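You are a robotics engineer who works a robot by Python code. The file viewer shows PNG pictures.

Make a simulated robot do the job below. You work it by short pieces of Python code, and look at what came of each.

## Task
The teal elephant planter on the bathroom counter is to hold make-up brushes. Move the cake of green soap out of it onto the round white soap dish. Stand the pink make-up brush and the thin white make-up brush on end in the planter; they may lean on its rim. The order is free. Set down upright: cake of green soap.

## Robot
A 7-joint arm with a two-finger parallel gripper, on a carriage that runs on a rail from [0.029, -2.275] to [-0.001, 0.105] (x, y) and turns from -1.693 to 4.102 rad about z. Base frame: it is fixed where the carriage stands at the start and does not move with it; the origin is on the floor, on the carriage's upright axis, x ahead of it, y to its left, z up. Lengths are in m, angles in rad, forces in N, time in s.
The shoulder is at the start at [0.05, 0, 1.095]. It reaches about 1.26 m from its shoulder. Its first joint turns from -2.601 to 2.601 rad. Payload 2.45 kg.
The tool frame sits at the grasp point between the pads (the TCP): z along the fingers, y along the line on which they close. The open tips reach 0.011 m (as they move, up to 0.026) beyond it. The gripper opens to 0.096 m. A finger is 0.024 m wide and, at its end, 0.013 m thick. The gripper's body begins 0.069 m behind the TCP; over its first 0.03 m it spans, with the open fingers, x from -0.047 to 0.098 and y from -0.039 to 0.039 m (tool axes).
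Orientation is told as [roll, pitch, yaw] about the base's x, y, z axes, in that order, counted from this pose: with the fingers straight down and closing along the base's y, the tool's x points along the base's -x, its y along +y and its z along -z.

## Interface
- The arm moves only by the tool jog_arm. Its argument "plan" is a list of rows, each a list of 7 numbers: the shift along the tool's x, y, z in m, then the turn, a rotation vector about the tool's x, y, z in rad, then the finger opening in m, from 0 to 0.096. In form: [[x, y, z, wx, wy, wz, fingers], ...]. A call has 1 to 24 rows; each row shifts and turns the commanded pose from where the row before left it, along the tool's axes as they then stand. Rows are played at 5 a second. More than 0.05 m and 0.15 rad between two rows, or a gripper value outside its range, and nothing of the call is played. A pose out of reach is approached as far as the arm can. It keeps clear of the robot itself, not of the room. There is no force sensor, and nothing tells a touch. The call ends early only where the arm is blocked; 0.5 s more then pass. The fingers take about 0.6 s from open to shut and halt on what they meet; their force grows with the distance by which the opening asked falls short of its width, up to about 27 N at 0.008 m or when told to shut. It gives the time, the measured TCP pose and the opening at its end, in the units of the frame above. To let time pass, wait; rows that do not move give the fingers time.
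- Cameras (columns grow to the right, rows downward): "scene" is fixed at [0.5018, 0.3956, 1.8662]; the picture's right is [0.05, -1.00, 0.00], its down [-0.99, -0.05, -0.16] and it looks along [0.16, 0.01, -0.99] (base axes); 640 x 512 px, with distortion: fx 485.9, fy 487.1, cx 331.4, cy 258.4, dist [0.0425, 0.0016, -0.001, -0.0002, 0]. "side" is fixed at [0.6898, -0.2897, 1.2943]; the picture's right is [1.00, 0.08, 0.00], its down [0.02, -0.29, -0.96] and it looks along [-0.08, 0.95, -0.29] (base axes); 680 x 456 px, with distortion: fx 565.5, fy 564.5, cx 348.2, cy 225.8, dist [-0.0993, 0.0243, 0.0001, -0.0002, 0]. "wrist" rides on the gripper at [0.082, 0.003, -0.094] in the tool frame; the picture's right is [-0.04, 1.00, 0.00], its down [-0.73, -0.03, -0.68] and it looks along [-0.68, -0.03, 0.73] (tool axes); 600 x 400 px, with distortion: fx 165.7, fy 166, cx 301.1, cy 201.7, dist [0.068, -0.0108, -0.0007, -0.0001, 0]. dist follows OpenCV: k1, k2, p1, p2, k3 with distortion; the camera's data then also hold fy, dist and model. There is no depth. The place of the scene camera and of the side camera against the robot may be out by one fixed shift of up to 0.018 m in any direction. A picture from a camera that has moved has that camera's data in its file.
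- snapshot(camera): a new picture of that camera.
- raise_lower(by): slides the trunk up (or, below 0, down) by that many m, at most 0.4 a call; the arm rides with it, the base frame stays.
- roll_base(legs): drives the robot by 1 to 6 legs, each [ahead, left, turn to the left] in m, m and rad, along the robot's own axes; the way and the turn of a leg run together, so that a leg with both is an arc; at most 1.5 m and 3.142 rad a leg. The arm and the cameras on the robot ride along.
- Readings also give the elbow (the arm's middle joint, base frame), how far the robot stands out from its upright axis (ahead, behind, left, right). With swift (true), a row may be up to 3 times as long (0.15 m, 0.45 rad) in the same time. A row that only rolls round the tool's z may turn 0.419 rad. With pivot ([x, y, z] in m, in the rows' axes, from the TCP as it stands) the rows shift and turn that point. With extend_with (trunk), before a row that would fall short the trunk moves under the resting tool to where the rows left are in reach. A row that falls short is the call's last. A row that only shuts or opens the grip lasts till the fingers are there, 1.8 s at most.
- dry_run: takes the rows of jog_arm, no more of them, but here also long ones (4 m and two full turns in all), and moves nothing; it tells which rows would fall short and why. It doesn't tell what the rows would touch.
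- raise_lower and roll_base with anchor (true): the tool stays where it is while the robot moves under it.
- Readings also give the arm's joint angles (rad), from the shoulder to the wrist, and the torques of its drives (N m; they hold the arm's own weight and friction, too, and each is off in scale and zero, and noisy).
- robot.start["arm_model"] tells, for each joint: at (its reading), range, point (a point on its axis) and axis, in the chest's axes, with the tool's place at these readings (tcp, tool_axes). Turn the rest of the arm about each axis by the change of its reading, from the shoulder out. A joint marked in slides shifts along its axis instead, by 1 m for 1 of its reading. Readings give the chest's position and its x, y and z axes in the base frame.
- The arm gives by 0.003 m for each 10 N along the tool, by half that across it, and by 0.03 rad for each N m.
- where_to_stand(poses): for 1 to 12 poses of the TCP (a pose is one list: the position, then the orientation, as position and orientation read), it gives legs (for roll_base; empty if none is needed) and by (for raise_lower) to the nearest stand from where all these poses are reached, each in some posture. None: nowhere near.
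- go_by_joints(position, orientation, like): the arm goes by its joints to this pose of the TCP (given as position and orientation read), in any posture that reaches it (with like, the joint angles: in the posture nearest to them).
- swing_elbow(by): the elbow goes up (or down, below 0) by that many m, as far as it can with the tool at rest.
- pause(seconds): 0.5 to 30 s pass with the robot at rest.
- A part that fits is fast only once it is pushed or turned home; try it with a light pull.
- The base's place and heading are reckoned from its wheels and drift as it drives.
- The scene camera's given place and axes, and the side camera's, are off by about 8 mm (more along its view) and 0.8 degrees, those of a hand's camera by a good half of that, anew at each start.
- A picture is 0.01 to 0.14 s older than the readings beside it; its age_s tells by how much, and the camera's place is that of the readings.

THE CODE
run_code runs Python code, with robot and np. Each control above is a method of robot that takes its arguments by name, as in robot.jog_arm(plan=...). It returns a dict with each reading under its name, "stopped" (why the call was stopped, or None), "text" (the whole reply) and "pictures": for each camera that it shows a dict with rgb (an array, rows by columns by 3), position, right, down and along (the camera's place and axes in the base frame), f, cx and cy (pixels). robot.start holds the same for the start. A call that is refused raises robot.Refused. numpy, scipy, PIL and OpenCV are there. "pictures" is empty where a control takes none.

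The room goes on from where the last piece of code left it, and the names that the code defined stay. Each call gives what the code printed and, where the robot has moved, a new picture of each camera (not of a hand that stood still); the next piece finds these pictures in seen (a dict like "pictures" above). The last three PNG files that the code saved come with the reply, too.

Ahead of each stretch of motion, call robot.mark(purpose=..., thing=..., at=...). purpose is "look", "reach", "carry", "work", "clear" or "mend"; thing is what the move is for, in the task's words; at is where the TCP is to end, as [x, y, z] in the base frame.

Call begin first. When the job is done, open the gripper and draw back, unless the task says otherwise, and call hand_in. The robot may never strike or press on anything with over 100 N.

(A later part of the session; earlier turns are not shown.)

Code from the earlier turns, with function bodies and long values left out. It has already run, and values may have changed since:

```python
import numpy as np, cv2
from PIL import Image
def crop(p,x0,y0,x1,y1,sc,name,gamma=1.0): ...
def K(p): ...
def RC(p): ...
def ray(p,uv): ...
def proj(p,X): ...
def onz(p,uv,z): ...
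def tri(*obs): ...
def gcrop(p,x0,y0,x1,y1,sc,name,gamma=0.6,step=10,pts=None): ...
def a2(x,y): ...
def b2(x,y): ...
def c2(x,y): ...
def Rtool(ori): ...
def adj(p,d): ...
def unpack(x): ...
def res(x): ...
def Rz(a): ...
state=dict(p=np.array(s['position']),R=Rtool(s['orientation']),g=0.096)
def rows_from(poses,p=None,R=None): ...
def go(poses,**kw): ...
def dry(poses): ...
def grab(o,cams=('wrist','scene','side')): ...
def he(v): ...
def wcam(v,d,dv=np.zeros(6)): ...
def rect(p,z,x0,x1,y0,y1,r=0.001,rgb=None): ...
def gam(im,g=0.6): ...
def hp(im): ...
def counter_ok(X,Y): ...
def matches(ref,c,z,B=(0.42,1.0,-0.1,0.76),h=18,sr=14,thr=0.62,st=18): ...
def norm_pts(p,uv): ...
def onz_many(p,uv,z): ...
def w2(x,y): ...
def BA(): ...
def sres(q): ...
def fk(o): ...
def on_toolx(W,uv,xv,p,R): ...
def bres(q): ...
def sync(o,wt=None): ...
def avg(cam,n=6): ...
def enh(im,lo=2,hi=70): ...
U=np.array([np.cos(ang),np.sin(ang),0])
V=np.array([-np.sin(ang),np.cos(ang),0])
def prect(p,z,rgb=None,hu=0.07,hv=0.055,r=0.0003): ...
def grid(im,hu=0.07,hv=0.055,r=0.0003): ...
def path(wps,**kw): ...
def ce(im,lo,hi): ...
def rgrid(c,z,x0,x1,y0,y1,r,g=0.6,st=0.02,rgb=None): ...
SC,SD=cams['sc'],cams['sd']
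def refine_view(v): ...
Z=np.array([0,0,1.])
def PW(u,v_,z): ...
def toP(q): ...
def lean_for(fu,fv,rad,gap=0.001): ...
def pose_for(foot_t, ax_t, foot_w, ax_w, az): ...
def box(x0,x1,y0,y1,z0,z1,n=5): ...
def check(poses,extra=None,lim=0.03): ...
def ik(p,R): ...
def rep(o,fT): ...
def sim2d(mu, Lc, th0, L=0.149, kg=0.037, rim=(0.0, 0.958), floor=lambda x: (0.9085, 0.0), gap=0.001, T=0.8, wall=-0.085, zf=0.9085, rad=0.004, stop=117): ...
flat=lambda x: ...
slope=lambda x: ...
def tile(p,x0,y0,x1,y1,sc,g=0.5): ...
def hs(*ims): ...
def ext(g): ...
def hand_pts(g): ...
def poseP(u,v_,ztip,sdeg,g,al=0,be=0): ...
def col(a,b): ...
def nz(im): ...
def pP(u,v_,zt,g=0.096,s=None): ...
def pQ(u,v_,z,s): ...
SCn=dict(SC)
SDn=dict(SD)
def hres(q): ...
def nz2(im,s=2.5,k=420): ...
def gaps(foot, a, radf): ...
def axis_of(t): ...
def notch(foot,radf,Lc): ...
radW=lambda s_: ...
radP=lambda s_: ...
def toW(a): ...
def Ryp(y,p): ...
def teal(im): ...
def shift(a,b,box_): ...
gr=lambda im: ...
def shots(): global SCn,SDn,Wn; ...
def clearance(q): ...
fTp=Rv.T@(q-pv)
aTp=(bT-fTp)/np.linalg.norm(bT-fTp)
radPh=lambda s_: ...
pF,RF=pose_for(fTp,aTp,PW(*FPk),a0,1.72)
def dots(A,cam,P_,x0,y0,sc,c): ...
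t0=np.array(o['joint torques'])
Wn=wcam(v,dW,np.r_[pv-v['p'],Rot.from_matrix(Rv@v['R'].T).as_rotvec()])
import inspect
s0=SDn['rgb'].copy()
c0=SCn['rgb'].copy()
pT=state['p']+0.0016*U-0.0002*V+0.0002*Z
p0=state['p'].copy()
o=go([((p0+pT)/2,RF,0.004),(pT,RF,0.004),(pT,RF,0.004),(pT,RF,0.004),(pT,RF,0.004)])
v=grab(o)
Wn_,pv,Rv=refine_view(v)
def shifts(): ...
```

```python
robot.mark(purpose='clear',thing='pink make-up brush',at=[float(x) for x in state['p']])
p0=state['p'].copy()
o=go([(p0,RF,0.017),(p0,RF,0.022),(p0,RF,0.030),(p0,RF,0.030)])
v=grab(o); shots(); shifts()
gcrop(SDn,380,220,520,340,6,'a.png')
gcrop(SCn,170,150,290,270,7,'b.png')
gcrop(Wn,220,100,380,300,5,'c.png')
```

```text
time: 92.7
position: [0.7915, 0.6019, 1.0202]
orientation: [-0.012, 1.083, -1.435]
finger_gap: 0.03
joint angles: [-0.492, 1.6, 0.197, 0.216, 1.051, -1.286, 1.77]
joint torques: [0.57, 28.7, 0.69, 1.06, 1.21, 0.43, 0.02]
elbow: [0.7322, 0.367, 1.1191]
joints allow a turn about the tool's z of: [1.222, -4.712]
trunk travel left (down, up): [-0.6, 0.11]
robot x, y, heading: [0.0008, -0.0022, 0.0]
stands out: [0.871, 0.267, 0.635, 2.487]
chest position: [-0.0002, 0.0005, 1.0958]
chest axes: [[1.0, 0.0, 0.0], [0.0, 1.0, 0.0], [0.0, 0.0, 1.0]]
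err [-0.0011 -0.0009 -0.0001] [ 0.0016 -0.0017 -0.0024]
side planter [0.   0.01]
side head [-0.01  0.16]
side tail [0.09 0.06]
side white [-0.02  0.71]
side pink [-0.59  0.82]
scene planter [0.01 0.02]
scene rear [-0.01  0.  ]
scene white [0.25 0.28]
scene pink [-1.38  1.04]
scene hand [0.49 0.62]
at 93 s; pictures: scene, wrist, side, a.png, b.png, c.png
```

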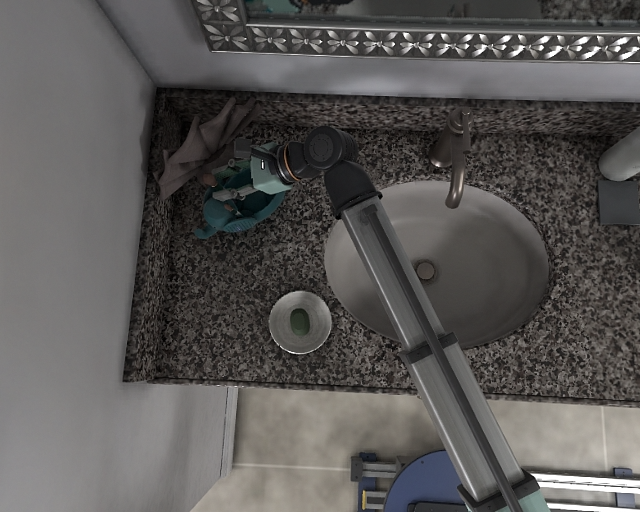

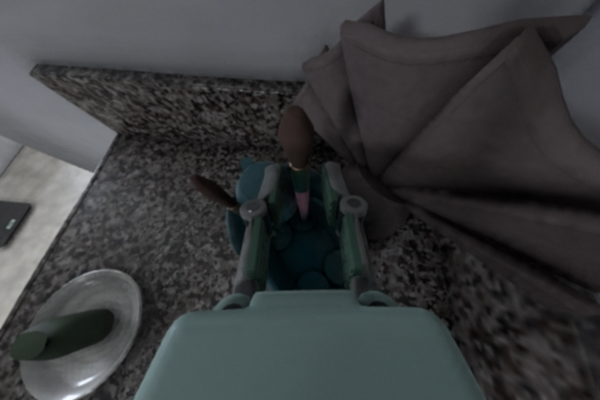

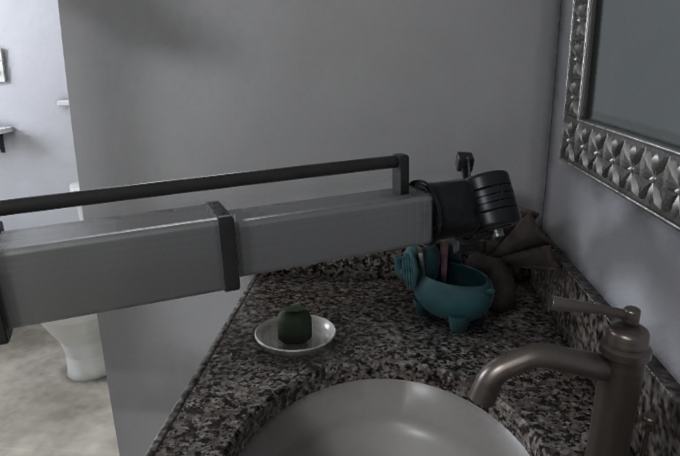

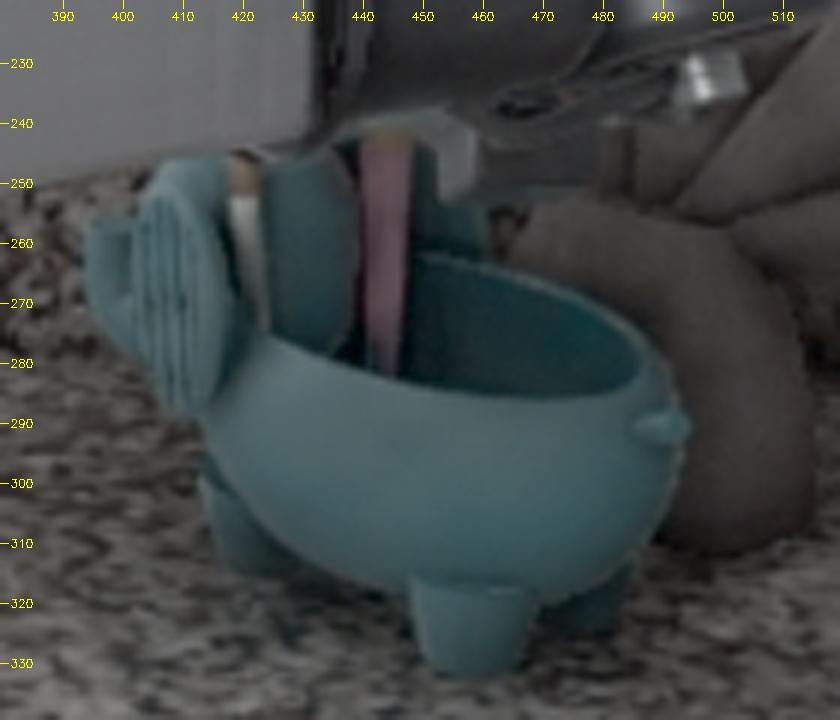

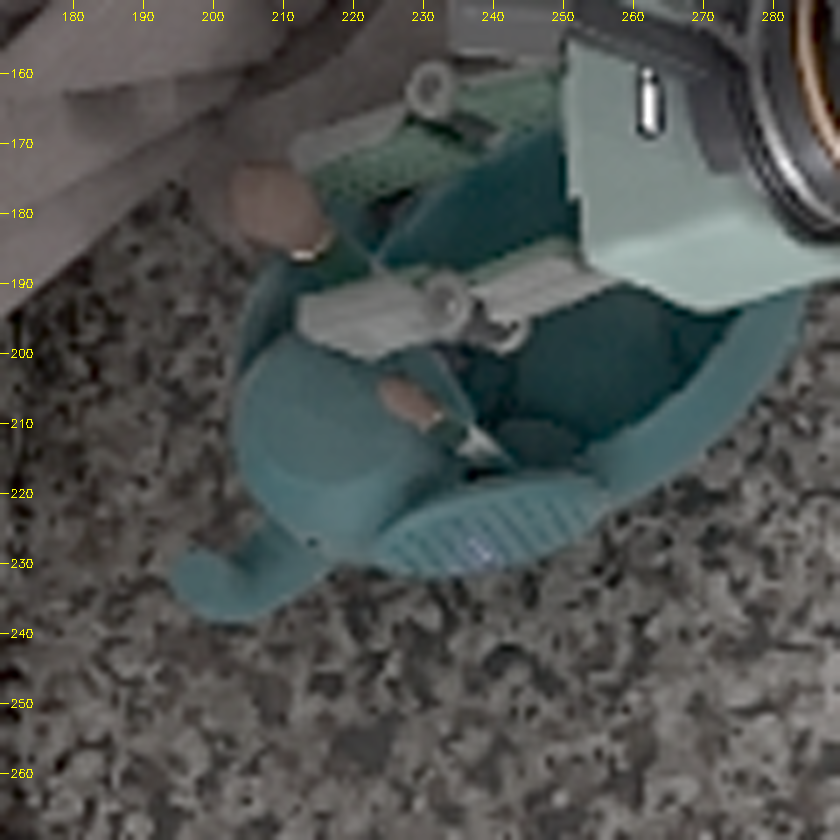

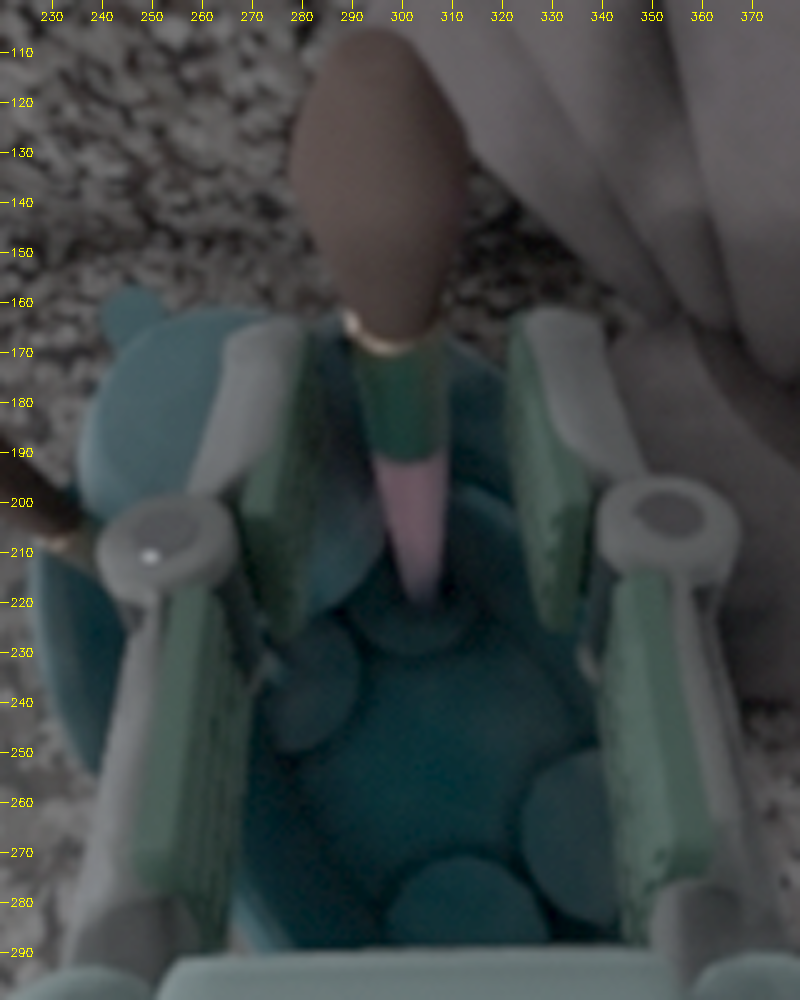

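```python
s0=SDn['rgb'].copy(); c0=SCn['rgb'].copy(); w0=Wn['rgb'].copy()
o=robot.pause(seconds=3)
v=grab(o); shots(); shifts()
print('wrist pink',shift(gr(w0),gr(Wn['rgb']),(282,110,312,165)),'foot',shift(gr(w0),gr(Wn['rgb']),(297,200,313,224)),'bg',shift(gr(w0),gr(Wn['rgb']),(200,95,270,150)))
gcrop(Wn,220,100,380,300,5,'c.png')
# plan the way out
p0=state['p'].copy(); zt=RF[:,2]
print(p0,zt,o['text'])
```

```text
side planter [0.01 0.  ]
side head [ 0.01 -0.02]
side tail [ 0.02 -0.  ]
side white [ 0.01 -0.02]
side pink [0.04 0.1 ]
scene planter [0. 0.]
scene rear [-0. -0.]
scene white [0.02 0.01]
scene pink [-0.01 -0.02]
scene hand [-0.    0.02]
wrist pink [-0.08 -0.15] foot [ 0.09 -0.  ] bg [0.05 0.09]
[0.7926 0.6028 1.0203] [-0.1344  0.8725 -0.4698] time: 95.7
position: [0.7914, 0.6019, 1.0203]
orientation: [-0.012, 1.083, -1.435]
finger_gap: 0.0306
joint angles: [-0.492, 1.6, 0.197, 0.216, 1.051, -1.286, 1.77]
joint torques: [0.87, 27.99, 1.05, 1.15, 1.24, 0.31, -0.01]
elbow: [0.7333, 0.3651, 1.1183]
trunk travel left (down, up): [-0.6, 0.11]
robot x, y, heading: [0.0008, -0.0022, 0.0]
stands out: [0.87, 0.267, 0.635, 2.487]
chest position: [-0.0002, 0.0005, 1.0958]
chest axes: [[1.0, 0.0, 0.0], [0.0, 1.0, 0.0], [0.0, 0.0, 1.0]]
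at 96 s; pictures: scene, wrist, side, c.png
```

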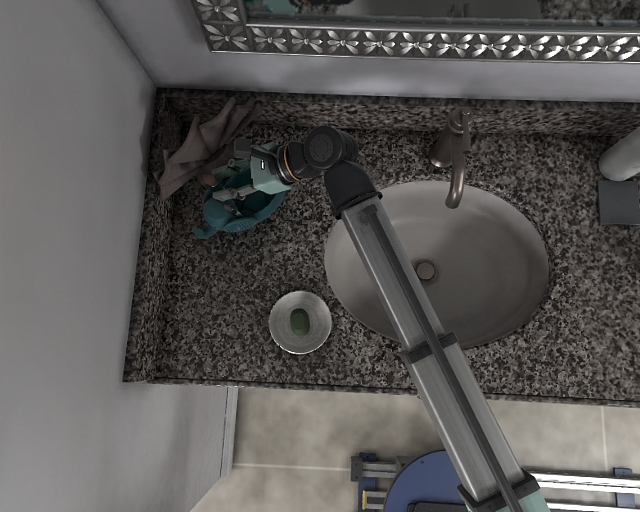

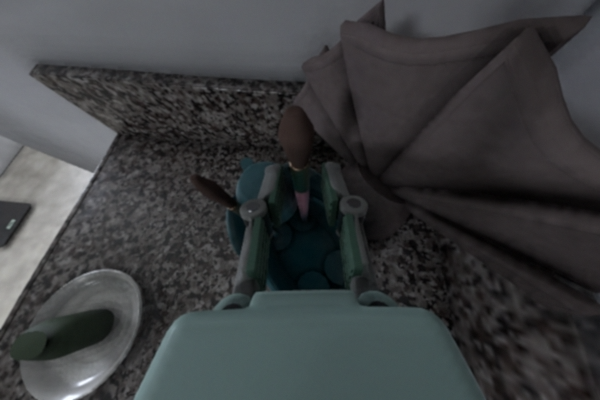

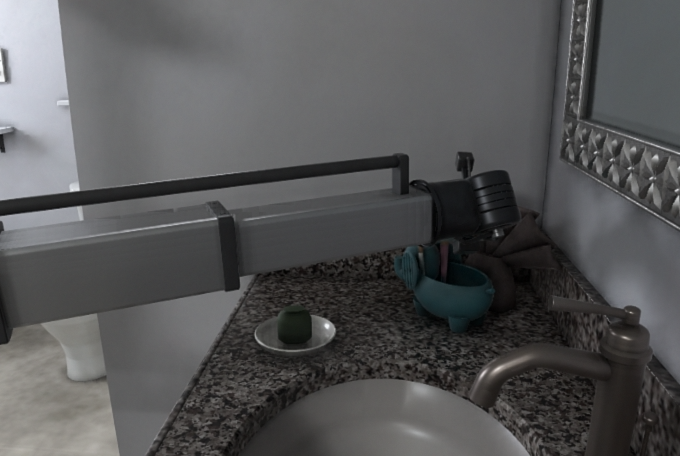

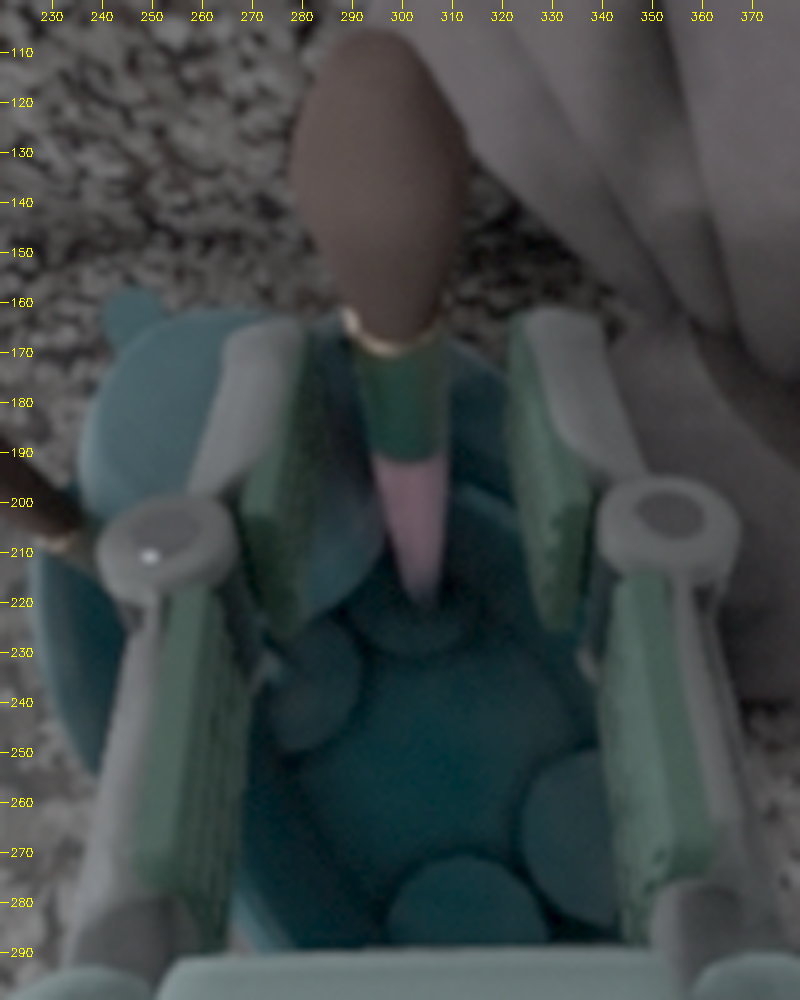

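```python
zh=zt.copy(); zh[2]=0; zh/=np.linalg.norm(zh)
# resting pink brush
PF_=PW(-0.0363,0.0223,0.907); aPk=np.array([-0.097*U[0]+0.057*V[0],-0.097*U[1]+0.057*V[1],1]); aPk/=np.linalg.norm(aPk)
print(proj(Wn,PF_+0.145*aPk),proj(SC,PF_+0.145*aPk))
w1=p0-0.012*zh+0.003*Z-0.001*RF[:,1]
w2=p0-0.05*zh+0.016*Z-0.001*RF[:,1]
w3=p0-0.11*zh+0.06*Z-0.01*RF[:,1]
w4=np.array([0.745,0.42,1.15])
ps=[(p0-0.004*zh+0.001*Z-0.0005*RF[:,1],RF,0.036),(w1,RF,0.036),(p0-0.028*zh+0.008*Z-0.001*RF[:,1],RF,0.036),(w2,RF,0.036)]
sv=dict(state); state.update(p=w2,R=RF,g=0.036)
ps2=path([(w3,RF,0.06),(w4,RF,0.09)],vmax=0.035)
state.update(sv)
ps=ps+ps2
check(ps)
for i,(p_,R_,g_) in enumerate(ps):
    H=hand_pts(g_); dm=9
    for k,h in H.items():
        q=p_+h@R_.T; t_=np.clip((q-PF_)@aPk,0,0.165); dm=min(dm,(np.linalg.norm(q-PF_-t_[:,None]*aPk,axis=1)-radPh(t_)).min())
    print(i,p_.round(3),round(g_,3),'pink gap',round(dm,4))
dry(ps)
```

```text
[[298.6716 134.1949]] [[207.0207 177.2207]]
{('finger', 'ears'): (0.0053, 0), ('finger', 'head'): (0.0057, 0), ('finger', 'WHITE'): (0.0123, 1), ('knuckle', 'WHITE'): (0.0181, 0), ('link', 'WHITE'): (0.019, 0), ('knuckle', 'ears'): (0.0233, 0), ('link', 'ears'): (0.0274, 0), ('finger', 'roll'): (0.0283, 0)}
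0 [0.793 0.599 1.021] 0.036 pink gap 0.0073
1 [0.793 0.591 1.023] 0.036 pink gap 0.009
2 [0.796 0.575 1.028] 0.036 pink gap 0.0193
3 [0.799 0.553 1.036] 0.036 pink gap 0.0392
4 [0.799 0.541 1.045] 0.041 pink gap 0.0523
5 [0.799 0.517 1.061] 0.05 pink gap 0.0771
6 [0.799 0.495 1.078] 0.059 pink gap 0.1015
7 [0.796 0.475 1.096] 0.067 pink gap 0.1238
8 [0.785 0.456 1.113] 0.074 pink gap 0.1454
9 [0.768 0.438 1.131] 0.082 pink gap 0.1673
10 [0.753 0.425 1.144] 0.09 pink gap 0.1848
11 [0.745 0.42  1.15 ] 0.09 pink gap 0.1916
12 every row is in reach
at 96 s; pictures: scene, wrist, side
```

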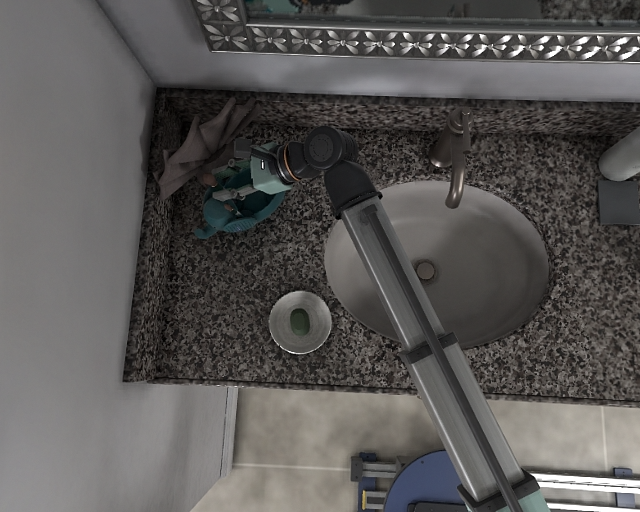

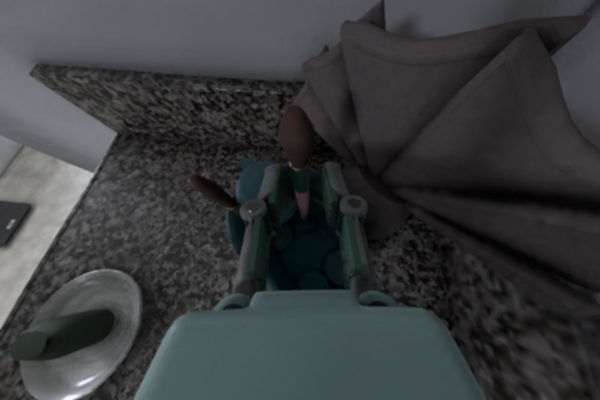

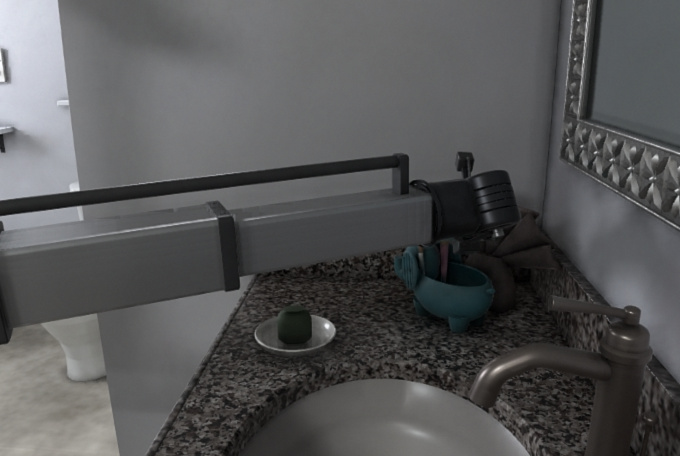

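```python
robot.mark(purpose='clear',thing='pink make-up brush',at=[float(x) for x in w4])
o=go(ps)
v=grab(o); shots(); shifts()
gcrop(SDn,240,180,520,360,4,'a.png',step=20)
gcrop(SCn,150,130,350,370,4,'b.png',step=20)
gcrop(Wn,200,60,400,260,5,'c.png',step=20)
```

```text
time: 98.6
position: [0.7428, 0.4189, 1.1484]
orientation: [-0.005, 1.082, -1.43]
finger_gap: 0.0901
joint angles: [-0.307, 1.773, 0.147, 0.166, 1.061, -1.529, 1.827]
joint torques: [0.76, 24.61, 7.25, 6.41, 1.38, 0.35, 0.0]
elbow: [0.6781, 0.2011, 1.2303]
joints allow a turn about the tool's z of: [1.047, -4.712]
trunk travel left (down, up): [-0.6, 0.11]
robot x, y, heading: [0.0008, -0.0022, 0.0]
stands out: [0.823, 0.267, 0.444, 2.487]
chest position: [-0.0002, 0.0005, 1.0958]
chest axes: [[1.0, 0.0, 0.0], [0.0, 1.0, 0.0], [0.0, 0.0, 1.0]]
err [-0.0022 -0.0011 -0.0016] [ 0.0011 -0.0051 -0.0036]
side planter [ 0.01 -0.05]
side head [-0.01  0.01]
side tail [ 0.02 -0.06]
side white [0.11 0.12]
side pink [-0.13 -0.56]
scene planter [ 0.   -0.02]
scene rear [-0.01 -0.06]
scene white [0.   0.02]
scene pink [-0.13 -0.23]
scene hand ?
at 99 s; pictures: scene, wrist, side, a.png, b.png, c.png
```

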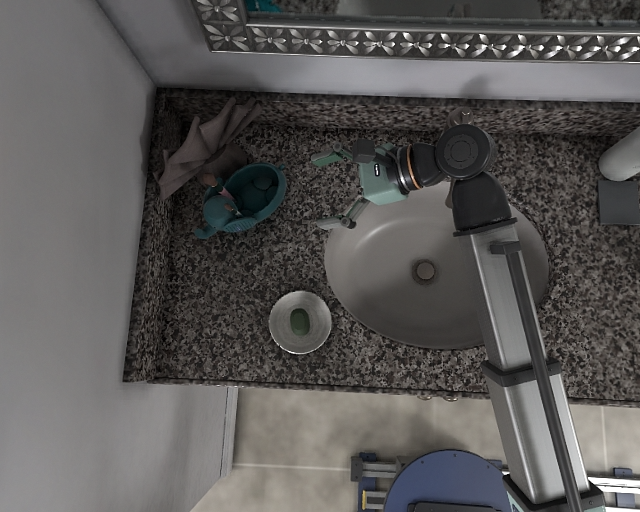

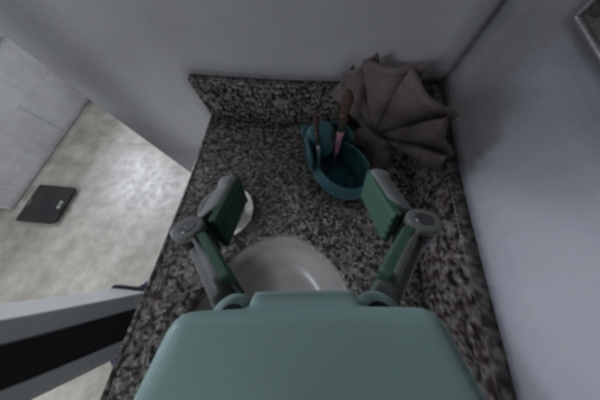

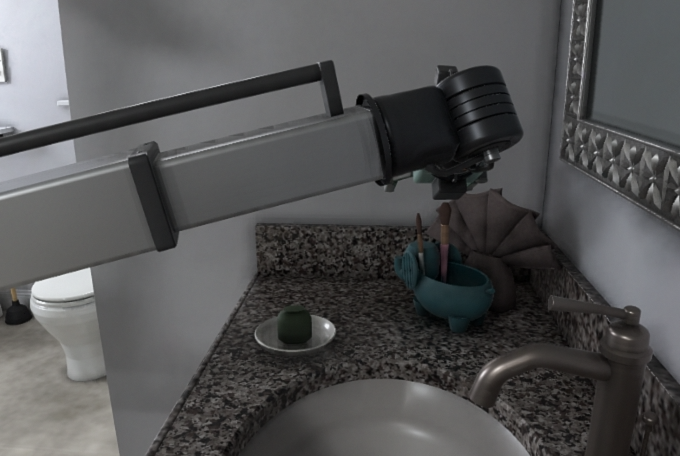

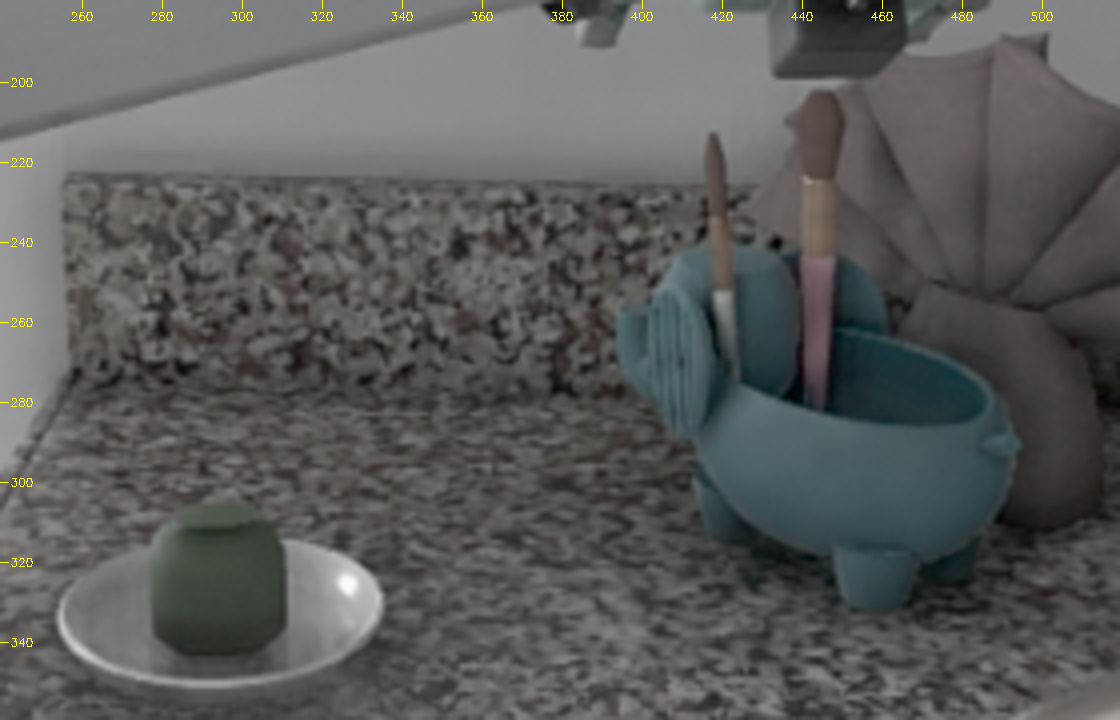

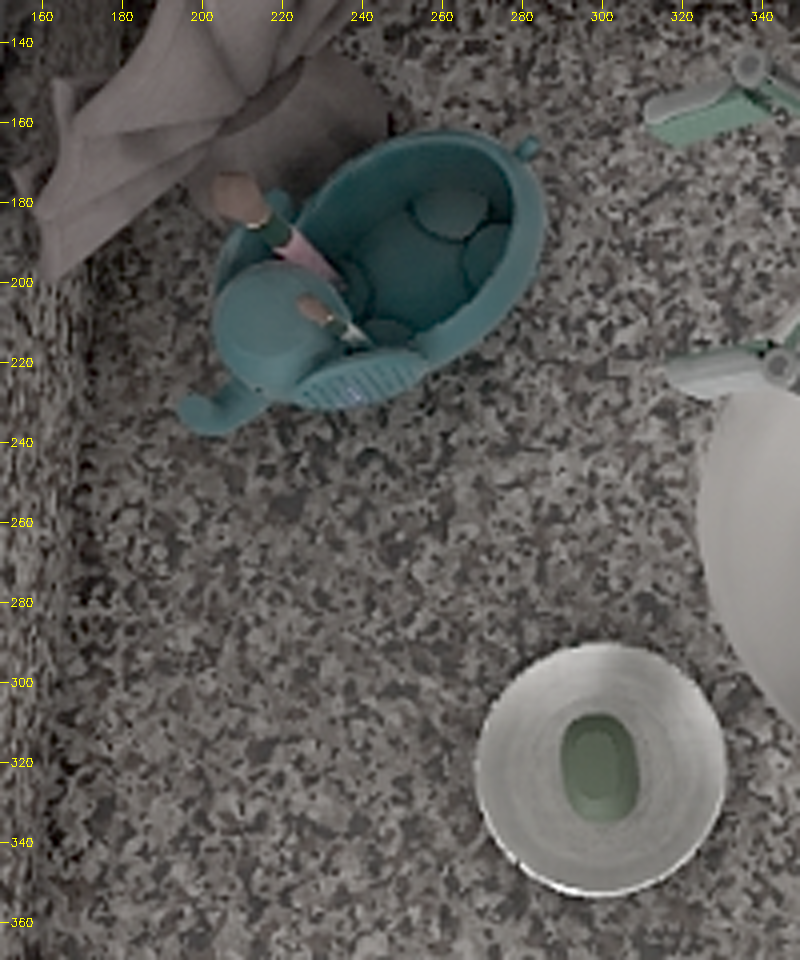

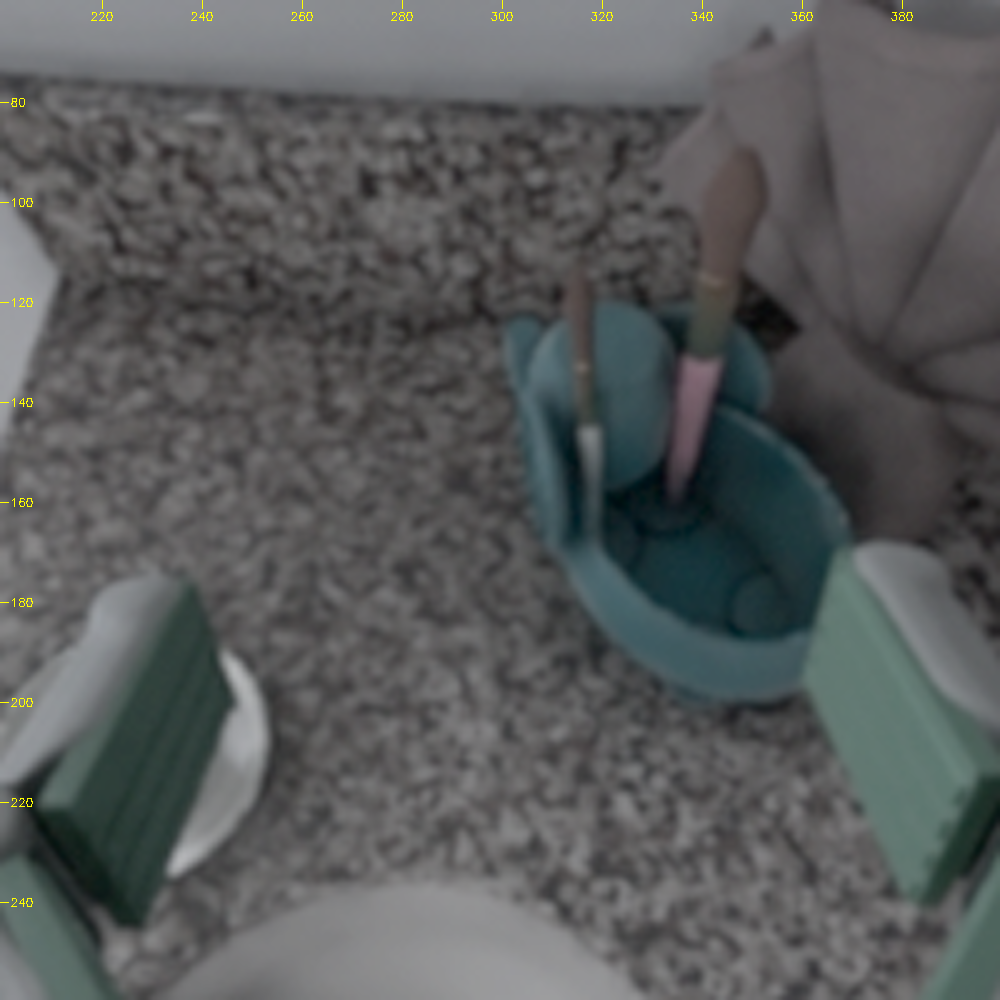

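```python
s0=SDn['rgb'].copy(); c0=SCn['rgb'].copy(); w0=Wn['rgb'].copy()
o=robot.pause(seconds=10)
v=grab(o); shots()
for nm,bx in dict(white=(412,210,426,272),pink=(438,203,453,275),soap=(274,302,314,346)).items(): print('side',nm,shift(gr(s0),gr(SDn['rgb']),bx))
for nm,bx in dict(white=(222,200,242,216),pink=(201,169,232,198),soap=(287,305,312,338)).items(): print('scene',nm,shift(gr(c0),gr(SCn['rgb']),bx))
S0=robot.start['pictures']
for nm,bx in dict(towel=(165,100,255,160),planter=(192,222,260,240),dish=(266,290,288,352),right=(597,140,634,225),tap=(428,108,445,170)).items():
    try: print('vs start',nm,shift(gr(S0['scene']['rgb']),gr(SCn['rgb']),bx))
    except Exception as e: print(nm,'?')
Image.fromarray(np.hstack([S0['scene']['rgb'],SCn['rgb']])).save('a.png')
Image.fromarray(np.hstack([S0['side']['rgb'],SDn['rgb']])).save('b.png')
```

```text
side white [-0.  0.]
side pink [-0.01  0.01]
side soap [ 0.01 -0.  ]
scene white [-0.01  0.01]
scene pink [ 0.   -0.01]
scene soap [-0.01 -0.01]
vs start towel [ 0.02 -0.05]
vs start planter [ 0.16 -0.15]
vs start dish [-0.09 -0.04]
vs start right [-0.02  0.08]
vs start tap [ 0.25 -0.04]
at 109 s; pictures: scene, wrist, side, a.png, b.png
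```

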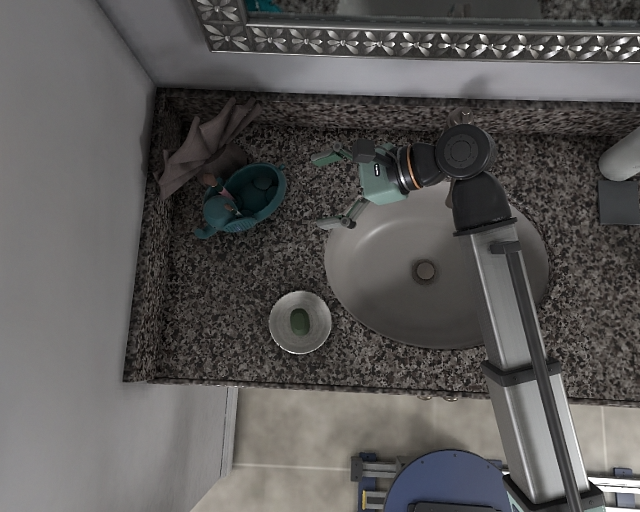

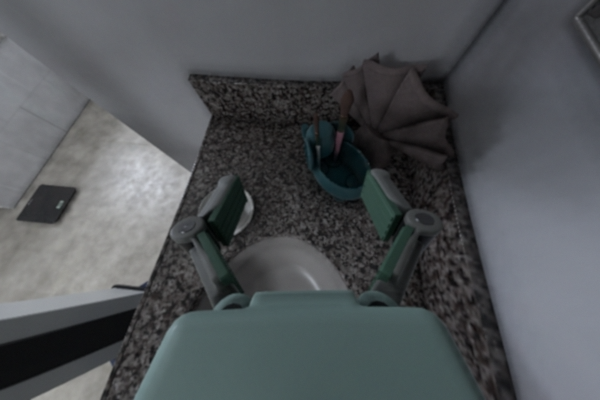

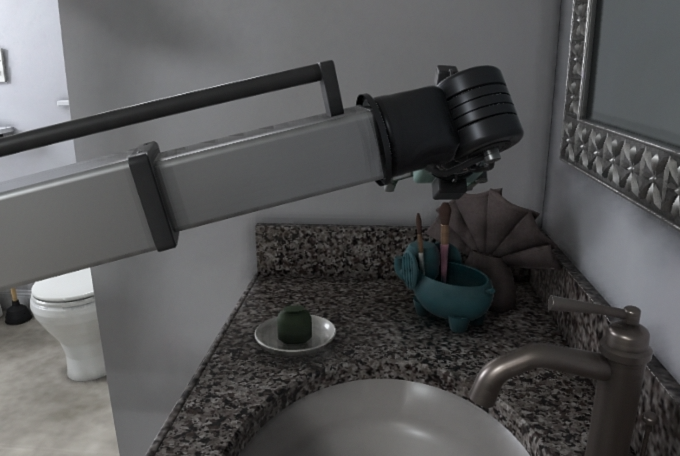

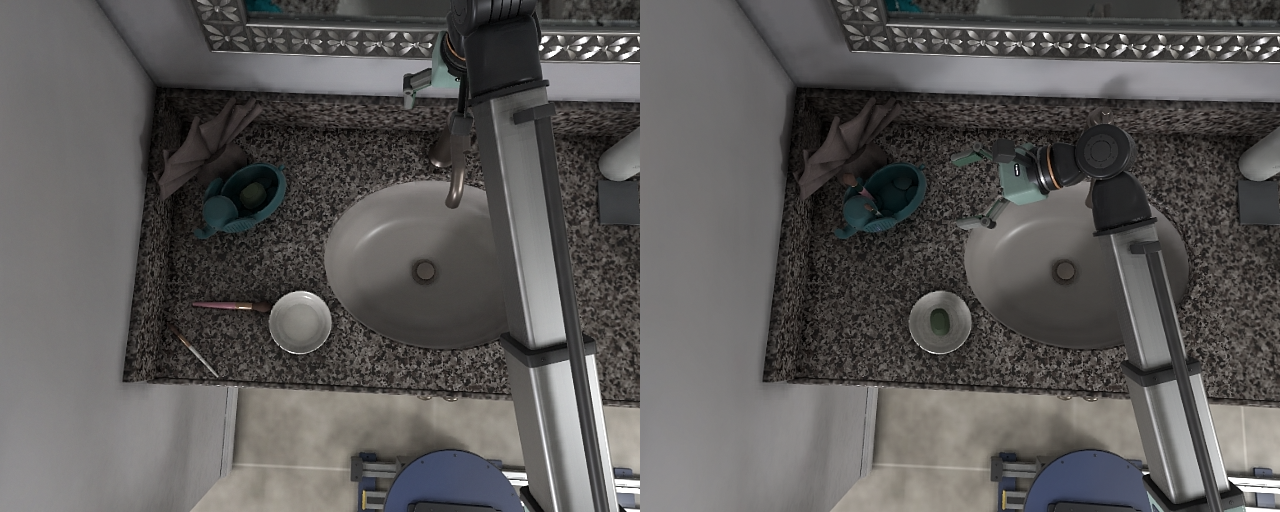

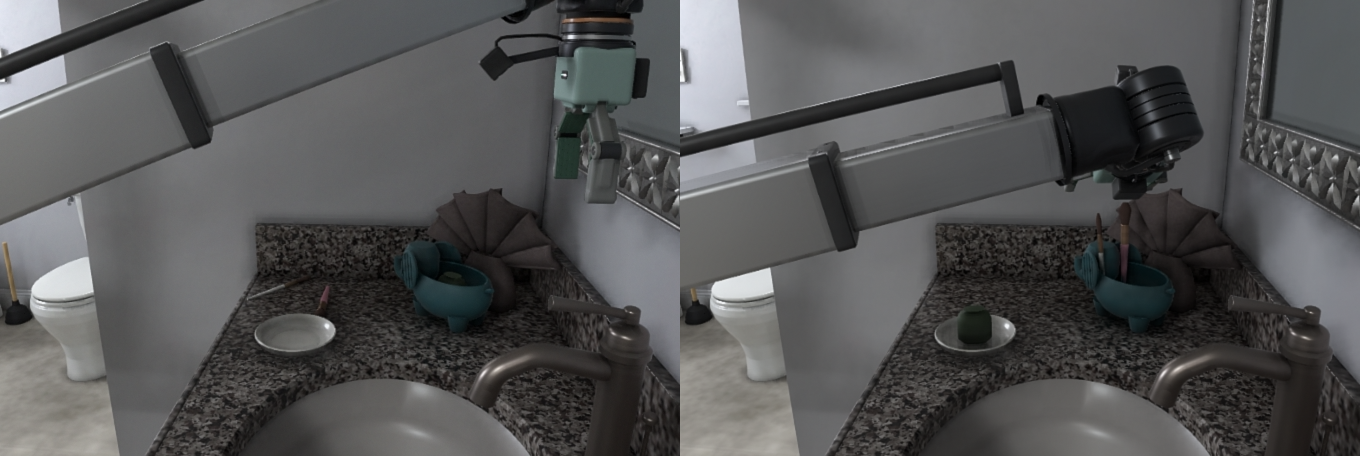

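Request:
hand_in()

```text
Handed in.
```

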